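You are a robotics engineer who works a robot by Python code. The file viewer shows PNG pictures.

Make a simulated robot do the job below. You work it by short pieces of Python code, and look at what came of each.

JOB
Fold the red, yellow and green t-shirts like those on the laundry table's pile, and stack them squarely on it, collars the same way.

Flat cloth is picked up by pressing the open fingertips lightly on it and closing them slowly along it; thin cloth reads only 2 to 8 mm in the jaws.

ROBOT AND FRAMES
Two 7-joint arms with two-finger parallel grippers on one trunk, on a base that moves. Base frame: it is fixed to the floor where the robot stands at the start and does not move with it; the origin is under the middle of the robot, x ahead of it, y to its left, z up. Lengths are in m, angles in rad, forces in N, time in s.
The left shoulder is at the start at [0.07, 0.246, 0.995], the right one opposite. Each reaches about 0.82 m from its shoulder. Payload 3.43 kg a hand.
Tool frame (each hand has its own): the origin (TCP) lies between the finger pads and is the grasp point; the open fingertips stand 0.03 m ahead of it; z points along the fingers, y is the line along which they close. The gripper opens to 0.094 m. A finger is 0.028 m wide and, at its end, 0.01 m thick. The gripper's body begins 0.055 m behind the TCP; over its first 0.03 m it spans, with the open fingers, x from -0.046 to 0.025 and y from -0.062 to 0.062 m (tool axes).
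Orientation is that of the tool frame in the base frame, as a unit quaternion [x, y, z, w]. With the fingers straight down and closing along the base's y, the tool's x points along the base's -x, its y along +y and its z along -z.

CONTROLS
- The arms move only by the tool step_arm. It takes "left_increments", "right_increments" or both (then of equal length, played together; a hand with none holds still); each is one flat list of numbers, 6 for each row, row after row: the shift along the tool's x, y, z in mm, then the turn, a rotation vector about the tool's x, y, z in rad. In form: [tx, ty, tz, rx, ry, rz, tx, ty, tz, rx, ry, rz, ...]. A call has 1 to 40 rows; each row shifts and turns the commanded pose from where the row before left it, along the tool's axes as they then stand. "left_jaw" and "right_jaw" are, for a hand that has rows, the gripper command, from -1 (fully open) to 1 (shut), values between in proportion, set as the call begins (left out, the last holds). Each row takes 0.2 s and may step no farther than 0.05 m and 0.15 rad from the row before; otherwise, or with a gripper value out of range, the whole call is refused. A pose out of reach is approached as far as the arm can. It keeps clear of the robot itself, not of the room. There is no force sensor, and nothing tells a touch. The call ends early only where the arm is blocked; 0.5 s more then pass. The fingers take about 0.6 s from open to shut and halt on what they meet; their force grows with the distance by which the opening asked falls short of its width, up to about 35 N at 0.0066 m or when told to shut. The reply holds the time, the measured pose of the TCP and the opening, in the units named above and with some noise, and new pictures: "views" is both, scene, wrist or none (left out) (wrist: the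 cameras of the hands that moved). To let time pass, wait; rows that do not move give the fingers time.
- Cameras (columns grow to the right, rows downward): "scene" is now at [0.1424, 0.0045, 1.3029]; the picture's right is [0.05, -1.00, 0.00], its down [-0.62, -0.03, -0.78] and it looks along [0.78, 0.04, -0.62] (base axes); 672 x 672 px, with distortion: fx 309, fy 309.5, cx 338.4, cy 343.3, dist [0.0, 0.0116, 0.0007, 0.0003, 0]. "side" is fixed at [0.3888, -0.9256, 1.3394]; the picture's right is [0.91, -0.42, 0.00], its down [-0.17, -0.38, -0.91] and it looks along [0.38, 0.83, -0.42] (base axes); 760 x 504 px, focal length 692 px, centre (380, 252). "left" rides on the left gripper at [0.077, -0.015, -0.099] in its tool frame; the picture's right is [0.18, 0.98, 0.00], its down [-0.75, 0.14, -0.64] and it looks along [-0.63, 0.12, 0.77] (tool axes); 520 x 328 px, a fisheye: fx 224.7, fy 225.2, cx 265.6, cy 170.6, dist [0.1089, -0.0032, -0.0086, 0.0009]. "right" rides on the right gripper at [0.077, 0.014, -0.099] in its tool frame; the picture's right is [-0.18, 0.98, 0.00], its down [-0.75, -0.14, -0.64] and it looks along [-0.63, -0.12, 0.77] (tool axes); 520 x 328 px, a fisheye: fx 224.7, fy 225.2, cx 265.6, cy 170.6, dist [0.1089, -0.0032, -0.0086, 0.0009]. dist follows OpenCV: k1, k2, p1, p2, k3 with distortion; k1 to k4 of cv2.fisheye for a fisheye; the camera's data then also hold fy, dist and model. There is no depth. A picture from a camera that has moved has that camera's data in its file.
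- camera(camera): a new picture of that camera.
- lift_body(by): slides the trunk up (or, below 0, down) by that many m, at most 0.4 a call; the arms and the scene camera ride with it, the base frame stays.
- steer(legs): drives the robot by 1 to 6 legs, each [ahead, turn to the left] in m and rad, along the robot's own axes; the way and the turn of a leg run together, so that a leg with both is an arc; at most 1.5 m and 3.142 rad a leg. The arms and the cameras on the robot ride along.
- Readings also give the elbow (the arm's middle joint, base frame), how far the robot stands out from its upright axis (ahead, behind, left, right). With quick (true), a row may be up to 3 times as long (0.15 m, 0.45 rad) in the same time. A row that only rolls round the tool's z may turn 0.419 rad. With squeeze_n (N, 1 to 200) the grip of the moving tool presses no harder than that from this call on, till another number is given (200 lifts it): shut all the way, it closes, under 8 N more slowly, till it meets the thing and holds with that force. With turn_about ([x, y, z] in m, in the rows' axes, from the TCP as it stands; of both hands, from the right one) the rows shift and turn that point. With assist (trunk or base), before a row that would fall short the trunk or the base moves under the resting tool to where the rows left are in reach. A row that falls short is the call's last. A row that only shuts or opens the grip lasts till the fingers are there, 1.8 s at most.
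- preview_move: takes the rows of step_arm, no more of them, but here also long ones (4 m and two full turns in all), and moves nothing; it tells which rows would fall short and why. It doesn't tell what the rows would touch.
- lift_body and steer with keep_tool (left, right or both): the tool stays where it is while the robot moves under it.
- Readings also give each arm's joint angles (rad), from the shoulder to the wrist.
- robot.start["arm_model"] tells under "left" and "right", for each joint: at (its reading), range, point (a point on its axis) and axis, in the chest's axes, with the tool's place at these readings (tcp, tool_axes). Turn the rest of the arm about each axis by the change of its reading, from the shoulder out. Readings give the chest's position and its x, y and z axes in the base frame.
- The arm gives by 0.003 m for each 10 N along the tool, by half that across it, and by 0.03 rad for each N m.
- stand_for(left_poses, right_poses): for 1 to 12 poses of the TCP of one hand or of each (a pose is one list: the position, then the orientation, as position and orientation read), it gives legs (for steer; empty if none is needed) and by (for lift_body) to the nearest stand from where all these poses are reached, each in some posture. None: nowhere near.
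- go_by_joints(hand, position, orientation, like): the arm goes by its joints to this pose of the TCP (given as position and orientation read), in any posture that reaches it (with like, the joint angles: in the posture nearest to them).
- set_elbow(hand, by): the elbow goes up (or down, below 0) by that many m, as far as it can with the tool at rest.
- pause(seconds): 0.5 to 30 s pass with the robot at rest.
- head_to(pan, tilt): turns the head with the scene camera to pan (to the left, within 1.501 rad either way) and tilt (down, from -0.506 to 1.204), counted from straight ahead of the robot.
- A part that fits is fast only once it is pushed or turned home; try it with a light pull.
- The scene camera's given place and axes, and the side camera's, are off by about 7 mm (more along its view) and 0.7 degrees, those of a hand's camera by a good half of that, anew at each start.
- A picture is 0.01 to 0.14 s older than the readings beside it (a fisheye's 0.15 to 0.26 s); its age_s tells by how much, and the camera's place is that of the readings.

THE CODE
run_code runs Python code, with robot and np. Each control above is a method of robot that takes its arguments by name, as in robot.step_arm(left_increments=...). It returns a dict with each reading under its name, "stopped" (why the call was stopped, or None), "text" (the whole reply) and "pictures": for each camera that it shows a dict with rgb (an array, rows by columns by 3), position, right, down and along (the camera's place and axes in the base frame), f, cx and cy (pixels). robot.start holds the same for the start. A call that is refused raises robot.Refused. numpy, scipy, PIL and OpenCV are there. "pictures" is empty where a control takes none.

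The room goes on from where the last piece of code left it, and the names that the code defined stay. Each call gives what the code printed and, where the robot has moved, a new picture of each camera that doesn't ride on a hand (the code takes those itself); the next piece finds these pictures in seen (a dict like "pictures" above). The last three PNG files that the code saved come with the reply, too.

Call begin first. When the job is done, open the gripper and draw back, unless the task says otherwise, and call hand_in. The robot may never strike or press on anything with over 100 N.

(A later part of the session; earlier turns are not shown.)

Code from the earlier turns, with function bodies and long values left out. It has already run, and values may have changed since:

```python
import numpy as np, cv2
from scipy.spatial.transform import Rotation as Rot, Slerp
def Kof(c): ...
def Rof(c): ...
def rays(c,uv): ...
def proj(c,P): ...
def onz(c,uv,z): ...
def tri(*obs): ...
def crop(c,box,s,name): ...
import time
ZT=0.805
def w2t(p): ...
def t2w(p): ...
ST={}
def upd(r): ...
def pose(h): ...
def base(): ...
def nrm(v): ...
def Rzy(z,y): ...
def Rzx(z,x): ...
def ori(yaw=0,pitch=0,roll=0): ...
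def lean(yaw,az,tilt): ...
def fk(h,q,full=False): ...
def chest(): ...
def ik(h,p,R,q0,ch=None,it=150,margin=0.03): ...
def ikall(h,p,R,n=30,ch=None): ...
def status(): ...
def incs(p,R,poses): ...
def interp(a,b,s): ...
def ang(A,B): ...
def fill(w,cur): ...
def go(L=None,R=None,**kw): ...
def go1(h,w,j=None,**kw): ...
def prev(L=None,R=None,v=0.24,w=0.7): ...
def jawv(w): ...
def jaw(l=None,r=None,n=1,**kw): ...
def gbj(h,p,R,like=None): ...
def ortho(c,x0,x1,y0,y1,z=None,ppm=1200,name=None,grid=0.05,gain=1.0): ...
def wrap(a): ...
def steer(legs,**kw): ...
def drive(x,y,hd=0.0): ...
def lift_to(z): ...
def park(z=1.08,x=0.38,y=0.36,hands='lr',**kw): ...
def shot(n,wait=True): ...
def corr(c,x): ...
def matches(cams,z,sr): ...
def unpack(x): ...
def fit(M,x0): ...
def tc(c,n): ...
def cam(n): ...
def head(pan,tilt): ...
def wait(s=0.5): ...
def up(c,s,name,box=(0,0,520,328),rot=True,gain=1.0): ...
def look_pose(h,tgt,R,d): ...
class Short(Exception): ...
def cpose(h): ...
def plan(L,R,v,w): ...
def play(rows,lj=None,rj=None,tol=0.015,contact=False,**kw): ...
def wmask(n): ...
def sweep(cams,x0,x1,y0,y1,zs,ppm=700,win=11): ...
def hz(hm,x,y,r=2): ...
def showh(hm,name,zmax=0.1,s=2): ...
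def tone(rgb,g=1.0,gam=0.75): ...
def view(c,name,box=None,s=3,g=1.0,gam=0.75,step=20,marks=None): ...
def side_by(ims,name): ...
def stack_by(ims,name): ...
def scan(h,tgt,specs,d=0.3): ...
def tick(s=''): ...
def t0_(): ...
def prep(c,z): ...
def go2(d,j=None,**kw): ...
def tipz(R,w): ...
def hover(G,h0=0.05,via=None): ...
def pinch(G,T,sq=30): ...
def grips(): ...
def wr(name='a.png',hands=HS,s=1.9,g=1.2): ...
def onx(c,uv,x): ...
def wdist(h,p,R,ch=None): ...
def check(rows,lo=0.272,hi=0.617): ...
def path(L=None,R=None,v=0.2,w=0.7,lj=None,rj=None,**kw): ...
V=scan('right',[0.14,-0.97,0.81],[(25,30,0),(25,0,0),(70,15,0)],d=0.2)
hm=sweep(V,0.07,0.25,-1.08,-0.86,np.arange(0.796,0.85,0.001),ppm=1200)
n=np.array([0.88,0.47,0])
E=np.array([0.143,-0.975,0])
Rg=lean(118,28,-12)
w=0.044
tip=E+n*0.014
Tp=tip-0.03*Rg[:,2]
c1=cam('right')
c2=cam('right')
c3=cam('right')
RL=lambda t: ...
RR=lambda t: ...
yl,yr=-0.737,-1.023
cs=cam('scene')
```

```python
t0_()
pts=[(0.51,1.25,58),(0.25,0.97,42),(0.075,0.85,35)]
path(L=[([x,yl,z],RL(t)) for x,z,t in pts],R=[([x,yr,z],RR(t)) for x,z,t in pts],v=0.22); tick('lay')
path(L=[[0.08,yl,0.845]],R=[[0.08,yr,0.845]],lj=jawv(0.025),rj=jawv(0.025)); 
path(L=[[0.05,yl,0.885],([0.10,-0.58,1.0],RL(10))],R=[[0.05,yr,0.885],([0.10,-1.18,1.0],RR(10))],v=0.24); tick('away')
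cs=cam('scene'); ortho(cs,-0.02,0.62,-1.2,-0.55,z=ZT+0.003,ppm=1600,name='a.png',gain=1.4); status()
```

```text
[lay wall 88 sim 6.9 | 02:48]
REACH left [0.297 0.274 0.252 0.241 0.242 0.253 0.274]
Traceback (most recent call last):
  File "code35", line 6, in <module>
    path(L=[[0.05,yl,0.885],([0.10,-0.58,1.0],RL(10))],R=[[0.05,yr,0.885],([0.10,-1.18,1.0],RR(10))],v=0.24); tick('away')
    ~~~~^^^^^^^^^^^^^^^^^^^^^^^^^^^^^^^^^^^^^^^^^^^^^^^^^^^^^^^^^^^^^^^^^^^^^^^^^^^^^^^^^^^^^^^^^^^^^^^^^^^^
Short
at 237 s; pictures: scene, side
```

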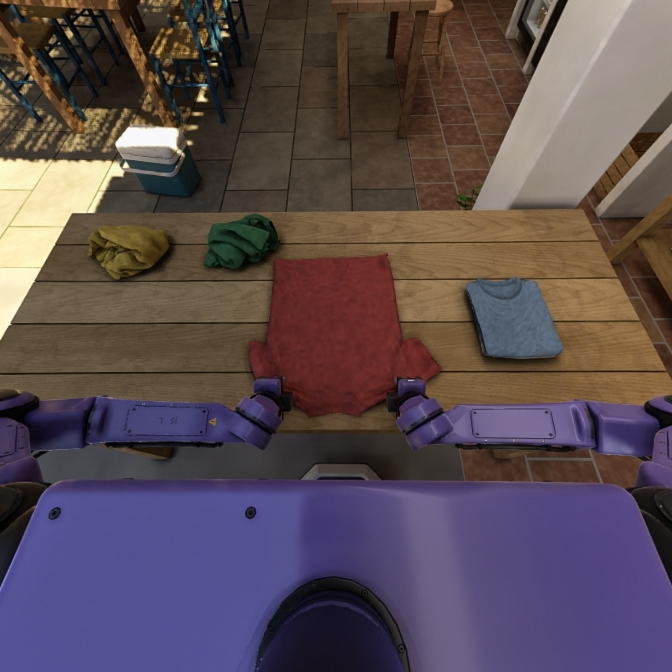

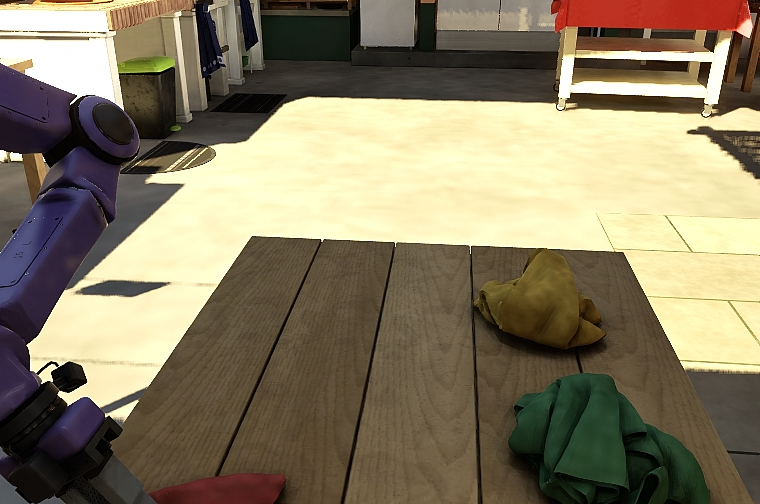

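```python
t0_()
path(L=[([0.06,yl,0.885],RL(25)),([0.16,-0.55,1.0],RL(0))],R=[([0.06,yr,0.885],RR(25)),([0.16,-1.21,1.0],RR(0))],v=0.24); tick('away')
go(L=[0.16,-0.45,1.05],R=[0.16,-1.3,1.05])
cs=cam('scene'); ortho(cs,-0.02,0.62,-1.2,-0.55,z=ZT+0.003,ppm=1600,name='a.png',gain=1.4); status()
```

```text
[away wall 11 sim 2.3 | 02:49]
L [ 0.1595 -0.4506  1.0501] z [-0. -0. -1.] y [ 1. -0. -0.] grip 0.0252 q [ 1.45  1.56  1.65  1.96 -1.   -1.86 -0.58] elb [-0.16 -0.34  1.26]
R [ 0.1603 -1.3014  1.0495] z [ 0.  0. -1.] y [-1. -0. -0.] grip 0.0251 q [ 1.38  1.55  1.72  1.99 -1.   -1.86 -0.55] elb [-0.15 -1.42  1.25]
base [-0.2653 -0.8785  0.001 ] chest z 1.2548 t 240.1
at 240 s; pictures: scene, side, a.png
```

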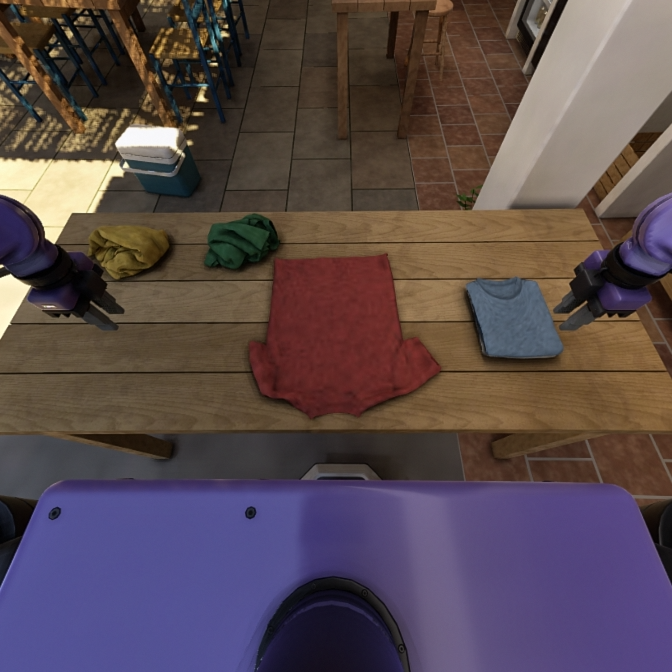

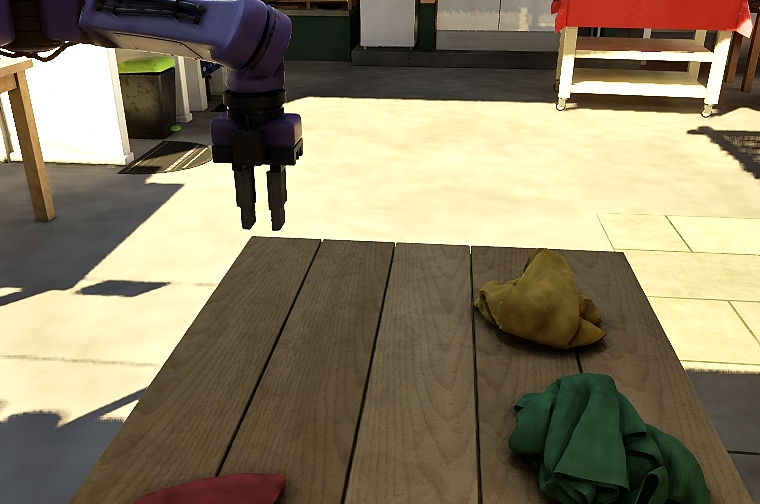

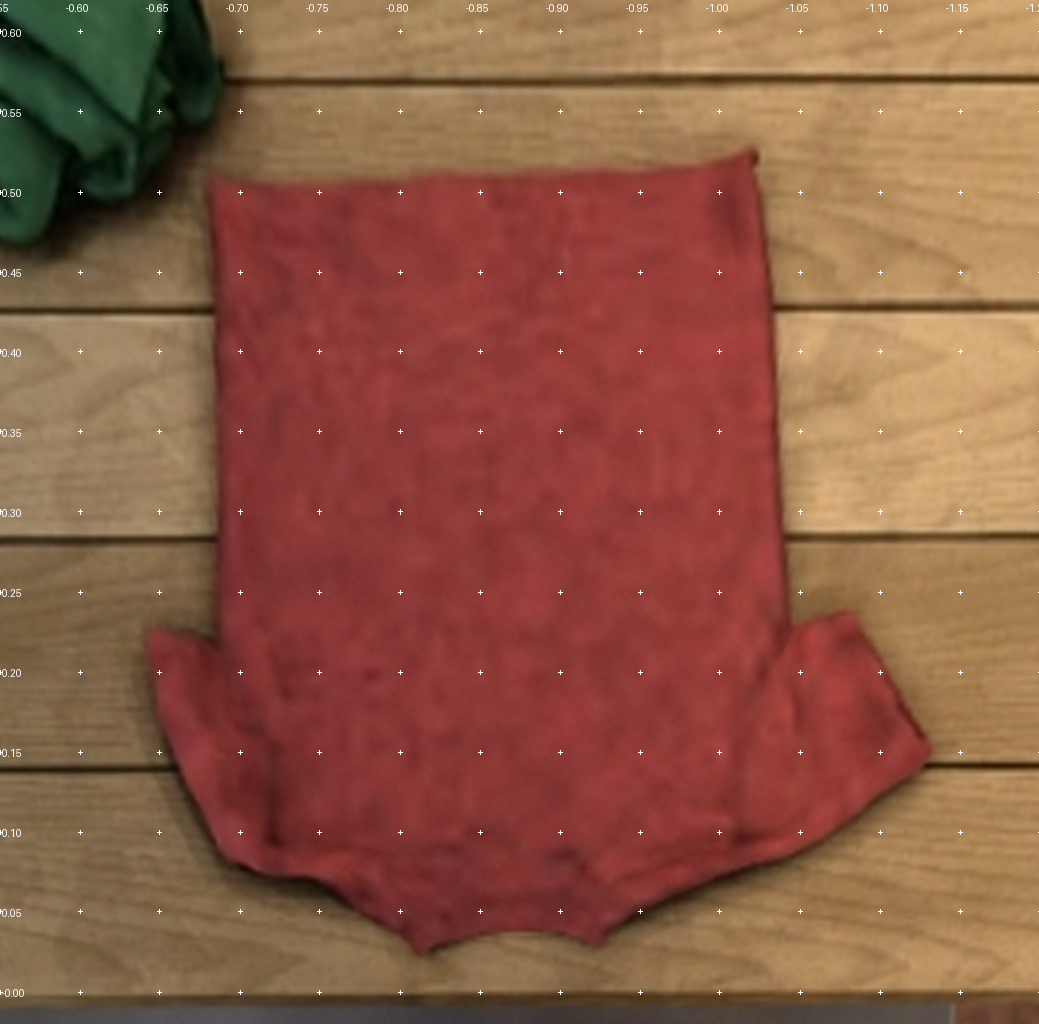

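```python
src=r'''
def segd(a,b,c,d,n=7):
    s=np.linspace(0,1,n)[:,None]; P=a+(b-a)*s; e=d-c; t=np.clip((P-c)@e/max(e@e,1e-9),0,1)[:,None]
    return np.linalg.norm(P-c-t*e,axis=1).min()
def chest_at(x,y,hd,z): return np.array([x,y,z]),Rot.from_euler('z',hd).as_matrix()
def caps(h,p,R,ch):
    cp,cR=ch; sg=1 if h=='left' else -1; s=cp+cR@[0.07,0.246*sg,0]; w=p-0.19*R[:,2]; d=np.linalg.norm(w-s); u=(w-s)/d
    a=np.clip((0.291**2-0.336**2+d*d)/(2*d),-.29,.29); rr=np.sqrt(0.291**2-a*a); o=nrm(np.cross([0,0,1.],u))*sg; e=s+a*u+rr*o
    cm=p+R@[0.085,0,-0.11]
    return [(s,e,0.06),(e,w,0.048),(w,p-0.09*R[:,2],0.052),(p-0.07*R[:,2]-0.045*R[:,1],p-0.07*R[:,2]+0.045*R[:,1],0.035),(p-0.05*R[:,2],p+0.02*R[:,2],0.02),(cm,cm,0.03)],d
def clearance(PL,PR,ch):
    "least room between the arms, and to the chest; reach margin"
    cl=9; rm=9; cp,cR=ch
    for a,b in zip(PL,PR):
        CC=[]
        for h,x in(('left',a),('right',b)):
            if x is None: continue
            c,d=caps(h,*x,ch); CC.append(c); rm=min(rm,d-0.275,0.612-d)
            for k in c[1:]:
                for q in(k[0],(k[0]+k[1])/2,k[1]):
                    l=cR.T@(q-cp); cl=min(cl,np.linalg.norm(np.maximum(np.abs(l-[-0.02,0,0])-[0.2,0.17,0.18],0))-k[2])
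        if len(CC)==2:
            for k in CC[0]:
                for m in CC[1]: cl=min(cl,segd(k[0],k[1],m[0],m[1])-k[2]-m[2])
    return cl,rm
def find_stand(PL,PR,xs=(-0.12,-0.17,-0.22,-0.28),ys=None,hs=range(-75,76,15),zs=(1.1,1.18,1.25),top=5):
    allp=np.array([x[0] for x in PL+PR if x is not None]); yc=allp[:,1].mean(); out=[]
    for x in xs:
        for y in (ys if ys is not None else yc+np.arange(-0.45,0.46,0.05)):
            if y<-1.3 and x>-0.26 or y>-0.38 and x>-0.26: continue
            for hd in hs:
                for z in zs:
                    ch=chest_at(x,y,np.radians(hd),z)
                    d=[wdist(h,*q,ch) for h,P in(('left',PL),('right',PR)) for q in P if q is not None]
                    if min(d)<0.275 or max(d)>0.612: continue
                    cl,rm=clearance(PL,PR,ch); out.append((round(min(cl,rm*2.5),3),round(cl,3),round(rm,3),x,round(y,3),hd,z))
    out.sort(reverse=True); return out[:top]
def arc(P0,P1,yaw,n=8,hk=0.85,t_end=35,z0=0.003,z1=0.016,t0=0):
    "fingertip goes from P0 over to P1; the fingers end leaning back towards P0"
    P0=np.array([P0[0],P0[1],ZT+z0]); P1=np.array([P1[0],P1[1],ZT+z1]); d=P1-P0; r=np.linalg.norm(d[:2])/2; az=np.degrees(np.arctan2(-d[1],-d[0])); out=[]
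    for i in range(n+1):
        a=np.pi*i/n; s=(1-np.cos(a))/2; tip=P0+d*s+[0,0,hk*r*np.sin(a)]
        R=lean(yaw,az,t0+(t_end-t0)*np.clip((i/n-0.25)/0.75,0,1)); out.append((tip-0.03*R[:,2],R))
    return out
'''
open('/workdir/lib.py','a').write(src); exec(src)
t=time.time()
for yn,yf in[(0,0),(-180,0)]:
    near=arc((0.16,-1.11),(0.166,-0.825),yn,n=4); far=arc((0.485,-1.012),(0.49,-0.892),yf,n=4,t_end=25)
    print('L near',find_stand(near,far),time.time()-t)
near=arc((0.16,-1.11),(0.166,-0.825),0,n=4); far=arc((0.485,-1.012),(0.49,-0.892),0,n=4,t_end=25)
print('R near',find_stand(far,near),time.time()-t)
```

```text
L near [(np.float64(-0.003), np.float64(-0.003), np.float64(0.005), -0.17, np.float64(-0.954), 30, 1.18), (np.float64(-0.004), np.float64(-0.004), np.float64(0.022), -0.17, np.float64(-0.954), 30, 1.1), (np.float64(-0.006), np.float64(-0.006), np.float64(0.01), -0.12, np.float64(-1.154), 60, 1.25), (np.float64(-0.013), np.float64(-0.013), np.float64(0.017), -0.17, np.float64(-1.154), 60, 1.1), (np.float64(-0.013), np.float64(-0.013), np.float64(0.0), -0.17, np.float64(-1.154), 60, 1.18)] 1.3112239837646484
L near [(np.float64(0.018), np.float64(0.018), np.float64(0.017), -0.17, np.float64(-1.154), 60, 1.1), (np.float64(0.011), np.float64(0.011), np.float64(0.008), -0.12, np.float64(-0.904), 15, 1.18), (np.float64(0.009), np.float64(0.009), np.float64(0.025), -0.17, np.float64(-1.054), 45, 1.1), (np.float64(0.002), np.float64(0.002), np.float64(0.008), -0.17, np.float64(-1.054), 45, 1.18), (np.float64(0.0), np.float64(0.011), np.float64(0.0), -0.17, np.float64(-1.154), 60, 1.18)] 2.486776828765869
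R near [(np.float64(0.008), np.float64(0.008), np.float64(0.006), -0.17, np.float64(-0.654), -60, 1.18), (np.float64(0.006), np.float64(0.006), np.float64(0.038), -0.12, np.float64(-0.654), -60, 1.18), (np.float64(0.005), np.float64(0.005), np.float64(0.016), -0.12, np.float64(-0.604), -60, 1.1), (np.float64(0.002), np.float64(0.005), np.float64(0.001), -0.12, np.float64(-0.604), -60, 1.18), (np.float64(-0.0), np.float64(-0.0), np.float64(0.014), -0.17, np.float64(-0.754), -45, 1.18)] 3.631415605545044
at 240 s; pictures: none, as the robot has not moved
```

```python
t=time.time()
def fs2(PL,PR,**kw):
    for r_ in find_stand(PL,PR,**kw): print('  ',[float(x) for x in r_])
for te,tf in[(30,20),(15,10)]:
  for yn in(-180,-150,0):
    near=arc((0.16,-1.11),(0.166,-0.825),yn,n=8,t_end=te,hk=0.7); far=arc((0.485,-1.012),(0.49,-0.892),0,n=8,t_end=tf)
    N=[near[i] for i in(0,2,4,6,8)]; F=[None]+[far[i] for i in(0,3,6,8)]
    print(te,tf,yn); fs2(N,F,xs=(-0.1,-0.13,-0.16,-0.2),ys=np.arange(-1.3,-0.8,0.03),hs=range(10,81,7),zs=(1.05,1.12,1.19,1.25),top=3)
print(time.time()-t)
```

```text
30 20 -180
   [0.03, 0.03, 0.02, -0.16, -1.18, 59.0, 1.05]
   [0.03, 0.03, 0.013, -0.16, -1.18, 59.0, 1.12]
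   [0.028, 0.028, 0.023, -0.16, -1.0, 31.0, 1.05]
30 20 -150
   [0.03, 0.03, 0.02, -0.16, -1.18, 59.0, 1.05]
   [0.03, 0.03, 0.013, -0.16, -1.18, 59.0, 1.12]
   [0.026, 0.032, 0.01, -0.16, -0.97, 24.0, 1.05]
30 20 0
   [0.02, 0.02, 0.008, -0.2, -0.97, 31.0, 1.05]
   [0.01, 0.01, 0.012, -0.2, -1.15, 59.0, 1.05]
   [0.01, 0.01, 0.004, -0.2, -1.15, 59.0, 1.12]
15 10 -180
   [0.041, 0.041, 0.018, -0.2, -1.18, 59.0, 1.05]
   [0.04, 0.04, 0.021, -0.2, -1.09, 45.0, 1.05]
   [0.036, 0.037, 0.015, -0.2, -1.09, 45.0, 1.12]
15 10 -150
   [0.043, 0.043, 0.02, -0.1, -1.3, 66.0, 1.05]
   [0.041, 0.041, 0.018, -0.2, -1.18, 59.0, 1.05]
   [0.04, 0.04, 0.021, -0.2, -1.09, 45.0, 1.05]
15 10 0
   [0.033, 0.035, 0.013, -0.1, -1.3, 66.0, 1.12]
   [0.024, 0.024, 0.02, -0.1, -1.3, 66.0, 1.05]
   [0.02, 0.02, 0.029, -0.2, -0.97, 31.0, 1.05]
64.52290368080139
at 240 s; pictures: none, as the robot has not moved
```

```python
near=arc((0.16,-1.11),(0.166,-0.825),-180,n=8,t_end=20,hk=0.7); far=arc((0.485,-1.012),(0.49,-0.892),0,n=8,t_end=15)
N=[near[i] for i in(0,2,4,6,8)]; F=[None]+[far[i] for i in(0,3,6,8)]
fs2(N,F,xs=(-0.16,-0.18,-0.2),ys=np.arange(-1.2,-0.95,0.02),hs=range(30,61,5),zs=(1.13,),top=6)
t0_()
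park(z=1.08,x=0.42,y=0.3)
drive(-0.19,-1.09,np.radians(45))
park(z=1.12,x=0.45,y=0.3)
lift_to(1.13); status(); tick()
```

```text
[0.034, 0.034, 0.015, -0.18, -1.18, 60.0, 1.13]
   [0.033, 0.033, 0.016, -0.18, -1.12, 50.0, 1.13]
   [0.033, 0.033, 0.015, -0.16, -1.2, 60.0, 1.13]
   [0.033, 0.033, 0.013, -0.18, -1.06, 40.0, 1.13]
   [0.031, 0.031, 0.029, -0.16, -1.18, 60.0, 1.13]
   [0.029, 0.029, 0.022, -0.16, -1.0, 30.0, 1.13]
base [-0.1859 -1.0917  0.803 ]
L [-0.0882 -0.5601  1.0002] z [ 0.  0. -1.] y [-0.72  0.7   0.  ] grip 0.0252 q [ 1.73  1.24  1.56  2.01 -0.77 -2.07  1.48] elb [-0.42 -0.6   1.15]
R [ 0.3423 -0.9777  0.9978] z [ 0. -0. -1.] y [-0.72  0.69 -0.  ] grip 0.0251 q [ 1.66  1.24  1.63  2.01 -0.77 -2.09  1.48] elb [ 0.31 -1.31  1.14]
base [-0.1859 -1.0917  0.803 ] chest z 1.1306 t 256.1
[ wall 19 sim 16.0 | 02:53]
at 256 s; pictures: scene, side
```

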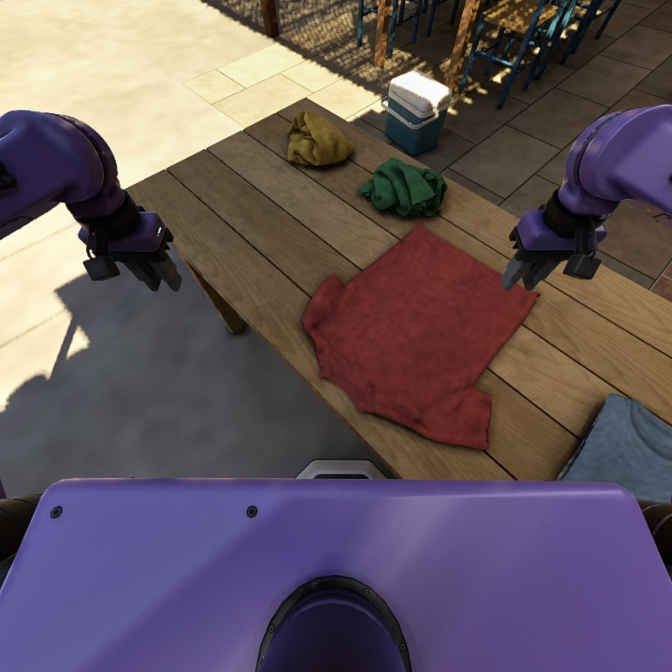

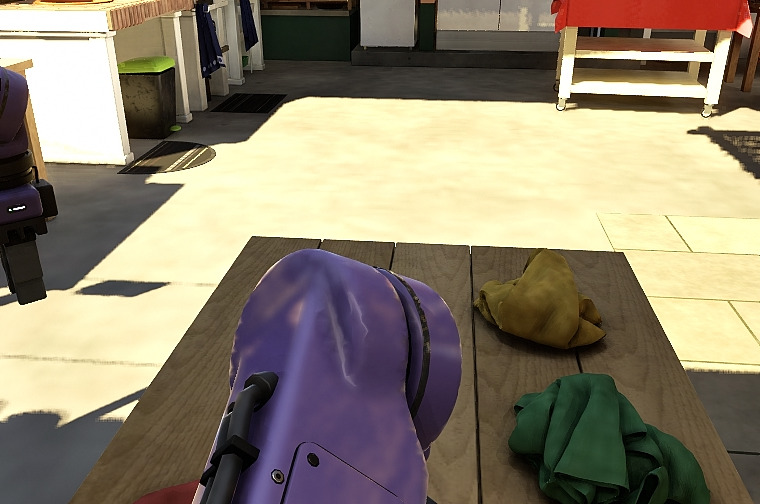

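```python
t0_()
def off(P,dz): return [(p+[0,0,dz],R) for p,R in P]
path(L=[([0.10,-0.75,0.97],ori(-60)),([0.16,-0.85,0.92],ori(-180))],R=[([0.45,-1.1,0.95],ori(0))],v=0.24,w=0.74); status()
n4=off(near,0.04); f4=off(far,0.04)
path(L=n4[::-1][:7],R=[f4[8],f4[6],f4[5],f4[3],f4[2],f4[0],f4[0]],v=0.2); status()
c1=cam('scene')
path(L=n4[::-1][7:],v=0.2); status()
C=wr(); tick()
```

```text
L [ 0.1617 -0.8505  0.9193] z [-0. -0. -1.] y [ 0. -1.  0.] grip 0.0252 q [ 1.15  0.05  1.91  1.61 -1.09 -2.4  -1.61] elb [-0.12 -0.68  1.02]
R [ 0.4507 -1.0992  0.9466] z [-0.  0. -1.] y [0. 1. 0.] grip 0.0251 q [ 1.59  1.54  1.57  1.84 -0.94 -1.93  1.74] elb [ 0.28 -1.38  1.13]
base [-0.1859 -1.0917  0.803 ] chest z 1.1305 t 262.7
  off left [ 0.0012 -0.0102 -0.0034] 0.008
L [ 0.1597 -1.058   0.9484] z [ 0.   -0.01 -1.  ] y [ 0.   -1.    0.01] grip 0.0252 q [ 1.74 -0.4   1.5   1.44 -0.86 -1.75 -1.57] elb [-0.03 -0.79  1.17]
R [ 0.482  -1.0135  0.8747] z [-0.   -0.01 -1.  ] y [-0.01  1.   -0.01] grip 0.0251 q [ 1.44  1.2   1.55  1.53 -1.09 -1.72  1.66] elb [ 0.32 -1.3   1.11]
base [-0.1859 -1.0917  0.803 ] chest z 1.13 t 267.7
  off left [-0.001  -0.0482 -0.0734] 0.008
[]
L [ 0.161  -1.0618  0.9459] z [ 0.   -0.01 -1.  ] y [ 0.   -1.    0.01] grip 0.0252 q [ 1.56 -0.41  1.58  1.43 -0.96 -1.92 -1.48] elb [-0.03 -0.79  1.13]
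R [ 0.4821 -1.014   0.8748] z [-0. -0. -1.] y [-0.01  1.   -0.  ] grip 0.0251 q [ 1.41  1.2   1.58  1.53 -1.1  -1.73  1.66] elb [ 0.32 -1.3   1.11]
base [-0.1859 -1.0917  0.803 ] chest z 1.1338 t 268.4
Traceback (most recent call last):
  File "code40", line 8, in <module>
    path(L=n4[::-1][7:],v=0.2); status()
    ~~~~^^^^^^^^^^^^^^^^^^^^^^
Short
at 268 s; pictures: scene, side
```

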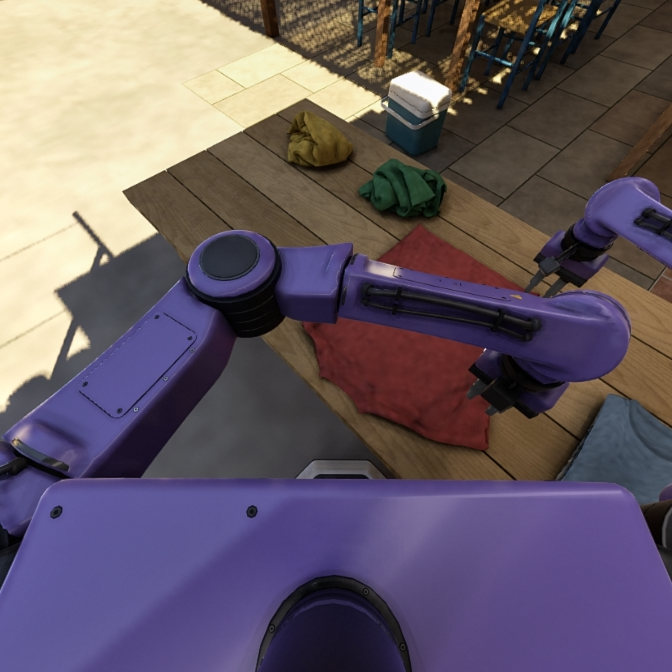

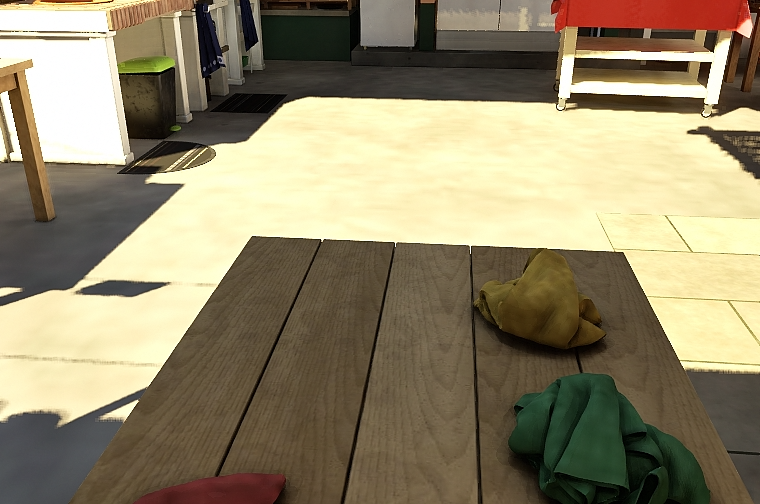

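```python
src=r'''
def clearance(PL,PR,ch):
    "least room between the arms, and to the chest; reach margin"
    cl=9; rm=9; cp,cR=ch
    for a,b in zip(PL,PR):
        CC=[]
        for h,x in(('left',a),('right',b)):
            if x is None: continue
            c,d=caps(h,*x,ch); CC.append(c); rm=min(rm,d-0.275,0.612-d)
            lat=(cR.T@(c[0][1]-c[0][0]))[1]*(1 if h=='left' else -1)/0.291; rm=min(rm,(lat+0.33)*0.15)
            for k in c[1:]:
                for q in(k[0],(k[0]+k[1])/2,k[1]):
                    l=cR.T@(q-cp); cl=min(cl,np.linalg.norm(np.maximum(np.abs(l-[-0.02,0,0])-[0.2,0.17,0.18],0))-k[2])
        if len(CC)==2:
            for k in CC[0]:
                for m in CC[1]: cl=min(cl,segd(k[0],k[1],m[0],m[1])-k[2]-m[2])
    return cl,rm
def fs2(PL,PR,**kw):
    o=find_stand(PL,PR,**kw)
    for r_ in o: print('  ',[float(x) for x in r_])
    return o
'''
open('/workdir/lib.py','a').write(src); exec(src)
ch=chest(); c,d=caps('left',*pose('left'),ch); print((ch[1].T@(c[0][1]-c[0][0]))/0.291,c[0][1],w2t(ST['left_elbow']))
t=time.time()
for yn in(0,180):
    near=arc((0.16,-1.11),(0.166,-0.825),yn,n=8,t_end=25,hk=0.75); far=arc((0.485,-1.012),(0.49,-0.892),0,n=8,t_end=20)
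    N=[near[i] for i in(0,2,3,4,6,8)]; F=[far[0],far[0],far[4],far[8],None,None]
    print(yn); fs2(F,N,xs=(-0.1,-0.13,-0.16,-0.2),ys=np.arange(-1.15,-0.6,0.04),hs=range(-50,11,8),zs=(1.13,1.19,1.25),top=4)
print(time.time()-t)
```

```text
[ 0.8726 -0.4885  0.0032] [-0.0329 -0.7856  1.1348] [-0.0309 -0.7876  1.1304]
0
   [0.006, 0.012, 0.002, -0.1, -0.63, -50.0, 1.13]
   [-0.017, -0.012, -0.007, -0.1, -0.67, -50.0, 1.19]
   [-0.018, -0.018, -0.004, -0.1, -0.67, -50.0, 1.13]
   [-0.018, -0.018, -0.007, -0.1, -0.71, -42.0, 1.19]
180
   [0.006, 0.018, 0.002, -0.1, -0.63, -50.0, 1.13]
   [-0.012, -0.012, -0.004, -0.1, -0.67, -50.0, 1.13]
   [-0.017, -0.012, -0.007, -0.1, -0.67, -50.0, 1.19]
   [-0.017, -0.017, -0.006, -0.1, -0.79, -26.0, 1.13]
4.345588684082031
at 268 s; pictures: none, as the robot has not moved
```

```python
t0_()
path(L=[([0.14,-0.85,0.98],ori(-150)),([0.10,-0.75,1.0],ori(-60))],R=[([0.42,-1.05,1.0],ori(20))],v=0.24,w=0.74)
park(z=1.0,x=0.45,y=0.3,w=0.74)
lift_to(1.26)
drive(-0.21,-0.80,0)
cs=cam('scene')
G={'right':(0.163,-1.113,ori(0),0.044,-0.0005)}
T=hover(G,h0=0.06,via=1.0); c=cam('right'); tick()
ortho(c,0.08,0.28,-1.2,-0.98,z=ZT+0.003,ppm=3500,name='a.png',gain=1.4,grid=0.02); status()
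```

```text
base [-0.2109 -0.8023  0.023 ]
[ wall 28 sim 24.2 | 02:55]
L [ 0.2294 -0.4902  1.1281] z [-0.  0. -1.] y [-0.02  1.    0.  ] grip 0.0252 q [ 2.45  1.12  0.74  2.01 -0.73 -1.72  1.25] elb [-0.05 -0.3   1.36]
R [ 0.1639 -1.1141  0.8784] z [-0. -0. -1.] y [-0.  1. -0.] grip 0.0443 q [ 1.13  1.37  1.43  2.11 -1.59 -1.35  1.23] elb [-0.05 -1.32  1.22]
base [-0.2109 -0.8023  0.023 ] chest z 1.261 t 292.6
at 293 s; pictures: scene, side, a.png
```

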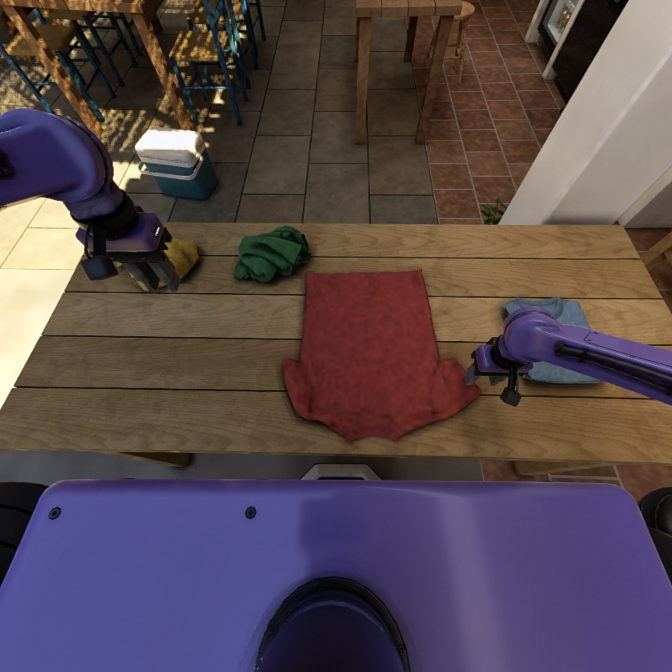

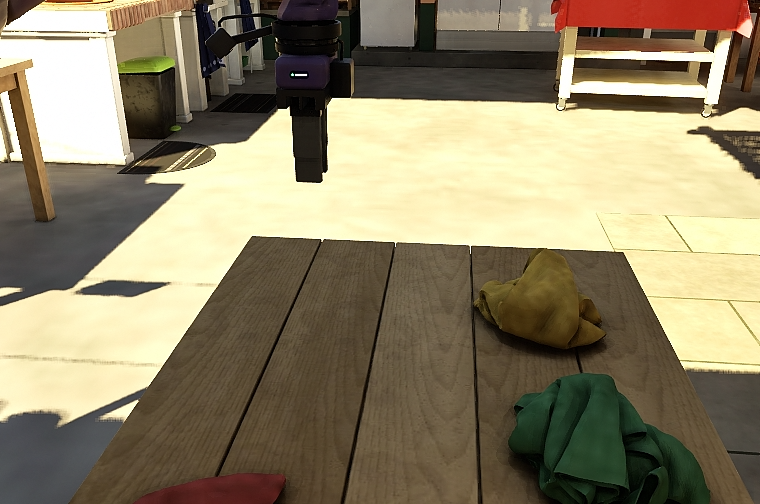

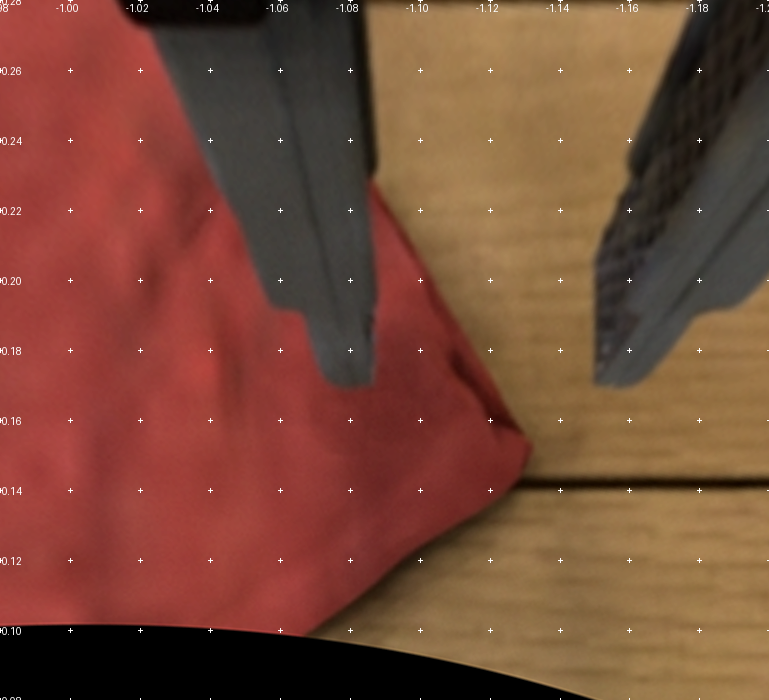

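```python
src=r'''
def tippos(h):
    p,R=pose(h); return p+0.03*R[:,2]
def pinch_shift(G,T,shift,sq=30):
    "press, then close while the hands shift (dict hand -> xy)"
    go2({h:(T[h],G[h][2]) for h in G},v=0.1,contact=True)
    print('down',{h:(pose(h)[0]-T[h]).round(4) for h in G})
    rows={h:[(T[h]+np.r_[shift[h],0]*s,G[h][2]) for s in(0.1,0.5,0.9,1,1)] for h in G}
    play(rows,lj=1,rj=1,squeeze_n=sq,contact=True); grips()
def release(hs,w=0.022,back=0.05,up=0.02):
    jaw(l=jawv(w) if 'left' in hs else None,r=jawv(w) if 'right' in hs else None,n=2)
    go2({h:pose(h)[0]-back*pose(h)[1][:,2]+[0,0,up] for h in hs},v=0.15)
def top(name='a.png',box=(-0.02,0.62,-1.2,-0.55),z=0.005,ppm=1600,gain=1.4):
    c=cam('scene'); ortho(c,*box,z=ZT+z,ppm=ppm,name=name,gain=gain); return c
'''
open('/workdir/lib.py','a').write(src); exec(src)
t0_()
G={'right':(0.152,-1.118,ori(0),0.044,-0.0005)}; T=hover(G,h0=0.035)
pinch_shift(G,T,{'right':(0,0.011)}); c1=cam('right'); tick('pinch')
A=arc(tippos('right'),(0.161,-0.834),0,n=10,t_end=35,hk=0.75,z0=0,z1=0.018)
path(R=A[1:6],v=0.24,w=0.74); c2=cam('scene')
path(R=A[6:],v=0.24,w=0.74); tick('arc'); c3=cam('right')
release(['right']); go(R=([0.2,-1.15,1.05],ori(0)),v=0.245); tick('away')
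top(); side_by([view(c1,None,(130,20,390,200),s=2),view(c3,None,(130,20,390,200),s=2),view(c2,None,(260,250,480,450),s=1.8)],'b.png')
```

```text
down {'right': array([-0.0001,  0.0006,  0.003 ])}
grip {'left': 0.0252, 'right': 0.0031}
[pinch wall 24 sim 3.9 | 02:56]
[arc wall 42 sim 3.3 | 02:57]
[away wall 24 sim 4.4 | 02:57]
at 304 s; pictures: scene, side, a.png, b.png
```

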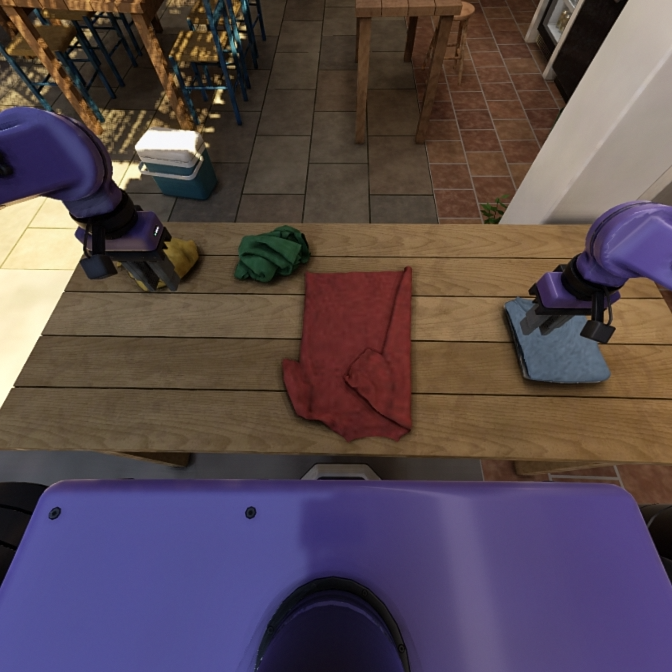

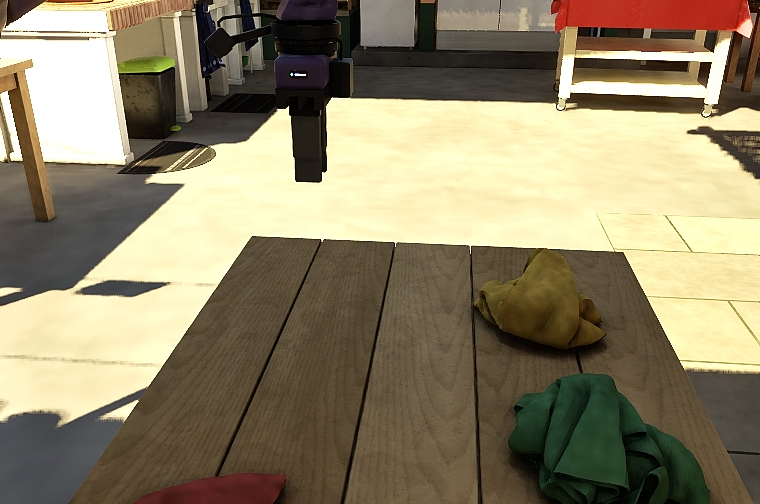

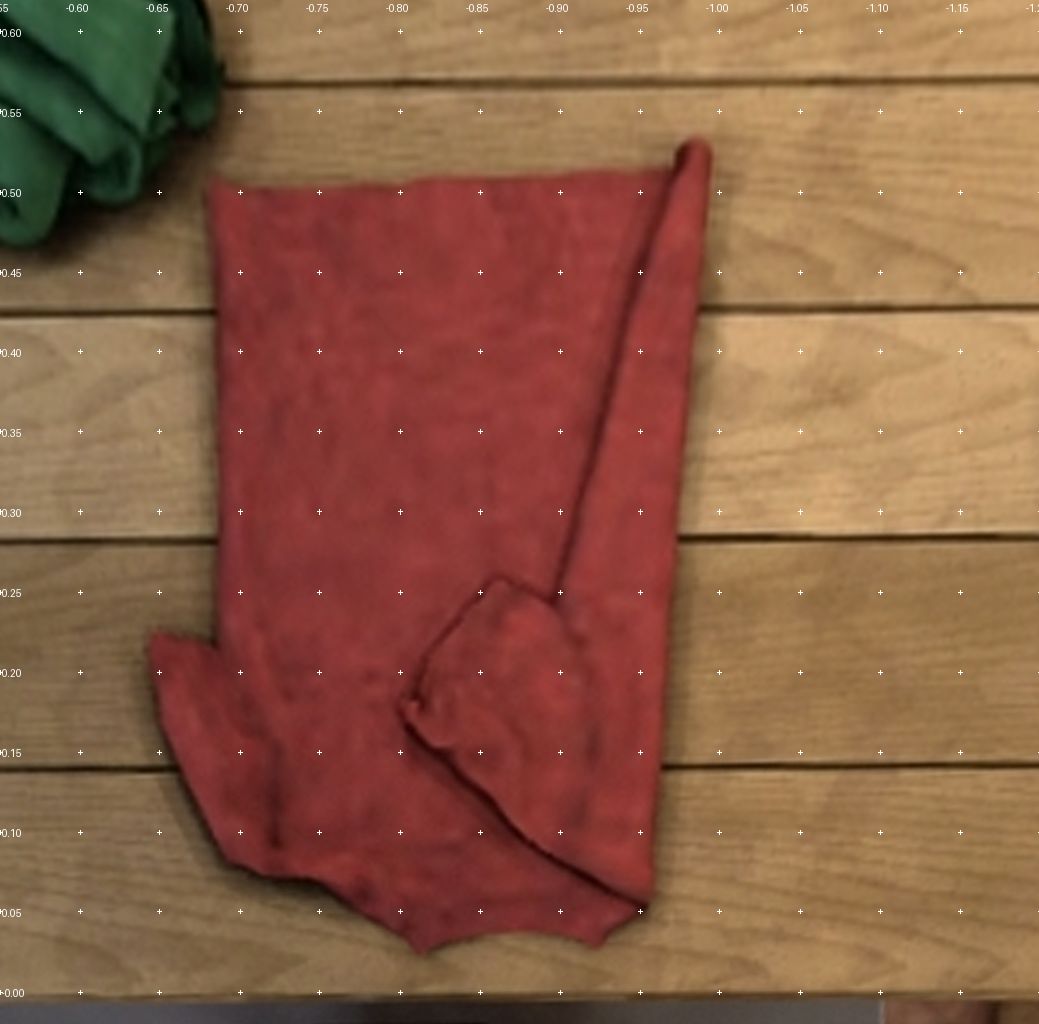

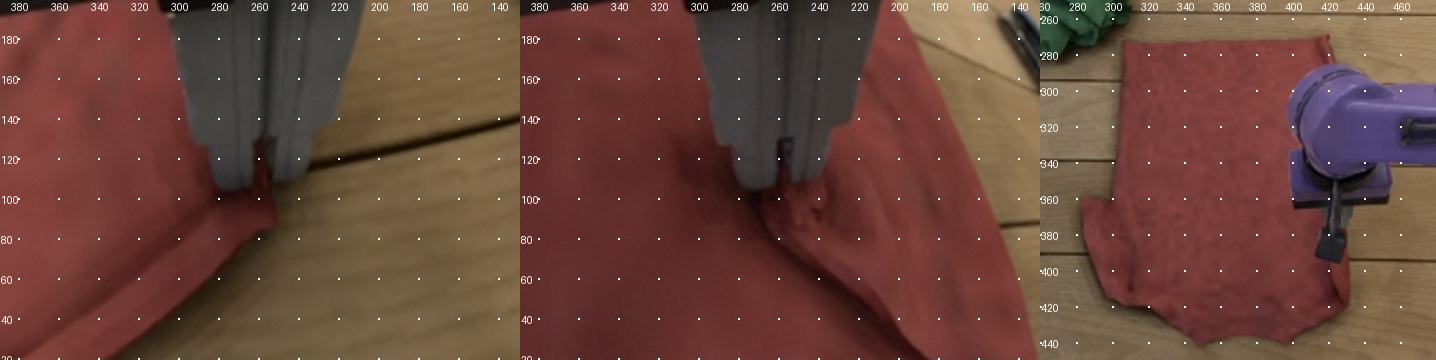

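```python
t0_()
drive(-0.115,-0.80,0); lift_to(1.18)
V=scan('right',[0.48,-0.975,0.82],[(0,15,0),(-35,10,0),(40,15,0)],d=0.2); tick()
stack_by([view(c,None,(130,20,390,170),s=3,g=1.3) for c in V],'a.png'); status()
```

```text
base [-0.1152 -0.7951  0.003 ]
[ wall 19 sim 11.7 | 02:58]
L [ 0.3346 -0.498   1.0508] z [-0.  0. -1.] y [-0.01  1.    0.  ] grip 0.0252 q [ 2.44  1.12  0.74  2.01 -0.75 -1.7   1.24] elb [ 0.07 -0.3   1.28]
R [ 0.4724 -0.9851  0.9079] z [ 0.2   0.16 -0.97] y [-0.64  0.77 -0.  ] grip 0.022 q [ 1.34  0.78  1.61  1.54 -1.35 -1.41  0.48] elb [ 0.17 -1.23  1.14]
base [-0.1152 -0.7951  0.003 ] chest z 1.1877 t 315.9
at 316 s; pictures: scene, side, a.png
```

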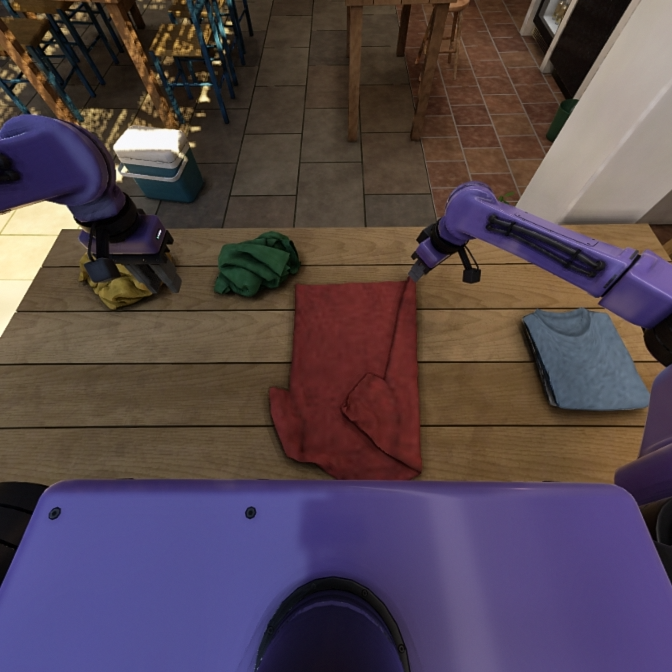

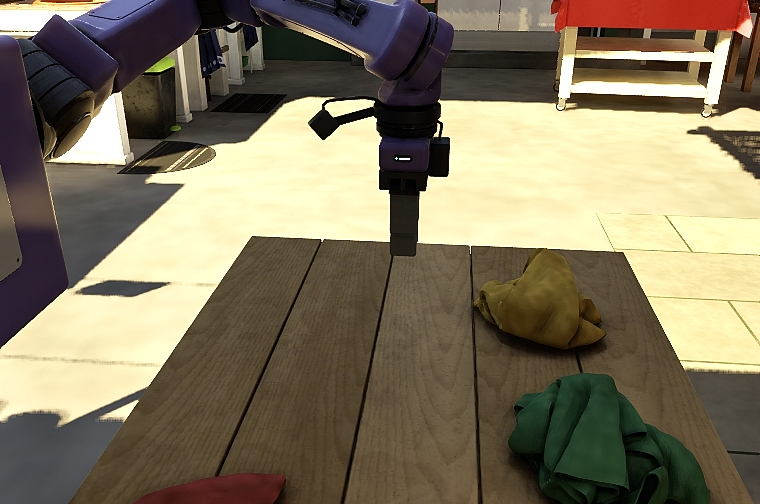

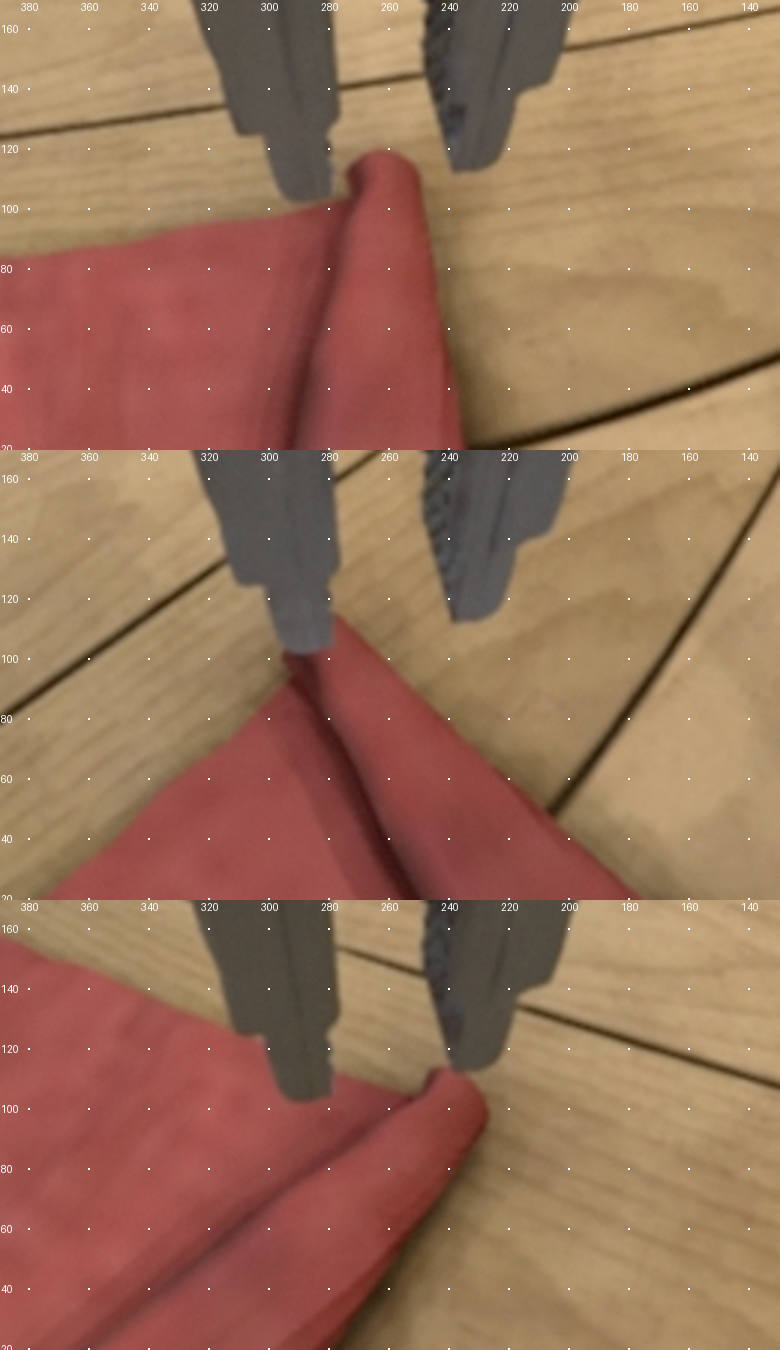

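```python
print(tri((V[0],(264,119)),(V[2],(241,114))))
print(tri((V[0],(274,111)),(V[1],(295,100))))
hm=sweep(V,0.40,0.54,-1.03,-0.90,np.arange(0.796,0.85,0.001),ppm=1500); showh(hm,'b.png',s=3,zmax=0.04)
```

```text
(array([ 0.5072, -0.9807,  0.8344]), [5.823210181623955e-05, 5.823210181639762e-05])
(array([ 0.5196, -0.972 ,  0.8112]), [8.956783461730962e-05, 8.956783461746029e-05])
at 316 s; pictures: b.png
```

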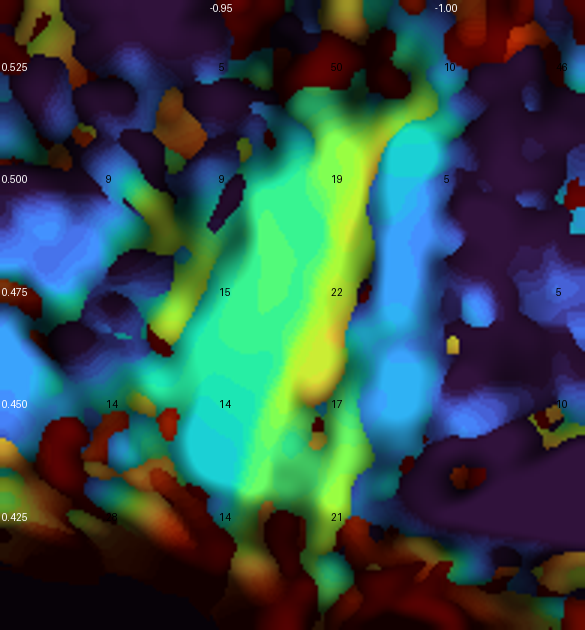

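```python
t0_()
G={'right':(0.492,-0.977,ori(-5),0.05,0.015)}; T=hover(G,h0=0.04)
pinch_shift(G,T,{'right':(0,0.0)}); c1=cam('right'); tick('pinch')
tp=lambda x,y,z,R:(np.array([x,y,ZT+z])-0.03*R[:,2],R)
path(R=[tp(0.493,-0.965,0.04,ori(-3)),tp(0.494,-0.935,0.04,lean(0,-90,8)),tp(0.495,-0.90,0.016,lean(0,-90,15))],v=0.15); c3=cam('right'); tick('arc')
release(['right'],w=0.03); go(R=([0.3,-1.2,1.05],ori(0)),v=0.245); tick('away')
top(); side_by([view(c1,None,(130,20,390,200),s=2),view(c3,None,(130,20,390,200),s=2)],'b.png')
```

```text
down {'right': array([0.0004, 0.001 , 0.    ])}
grip {'left': 0.0252, 'right': 0.0042}
[pinch wall 20 sim 5.1 | 02:59]
[arc wall 24 sim 1.8 | 02:59]
[away wall 20 sim 5.0 | 03:00]
at 328 s; pictures: scene, side, a.png, b.png
```

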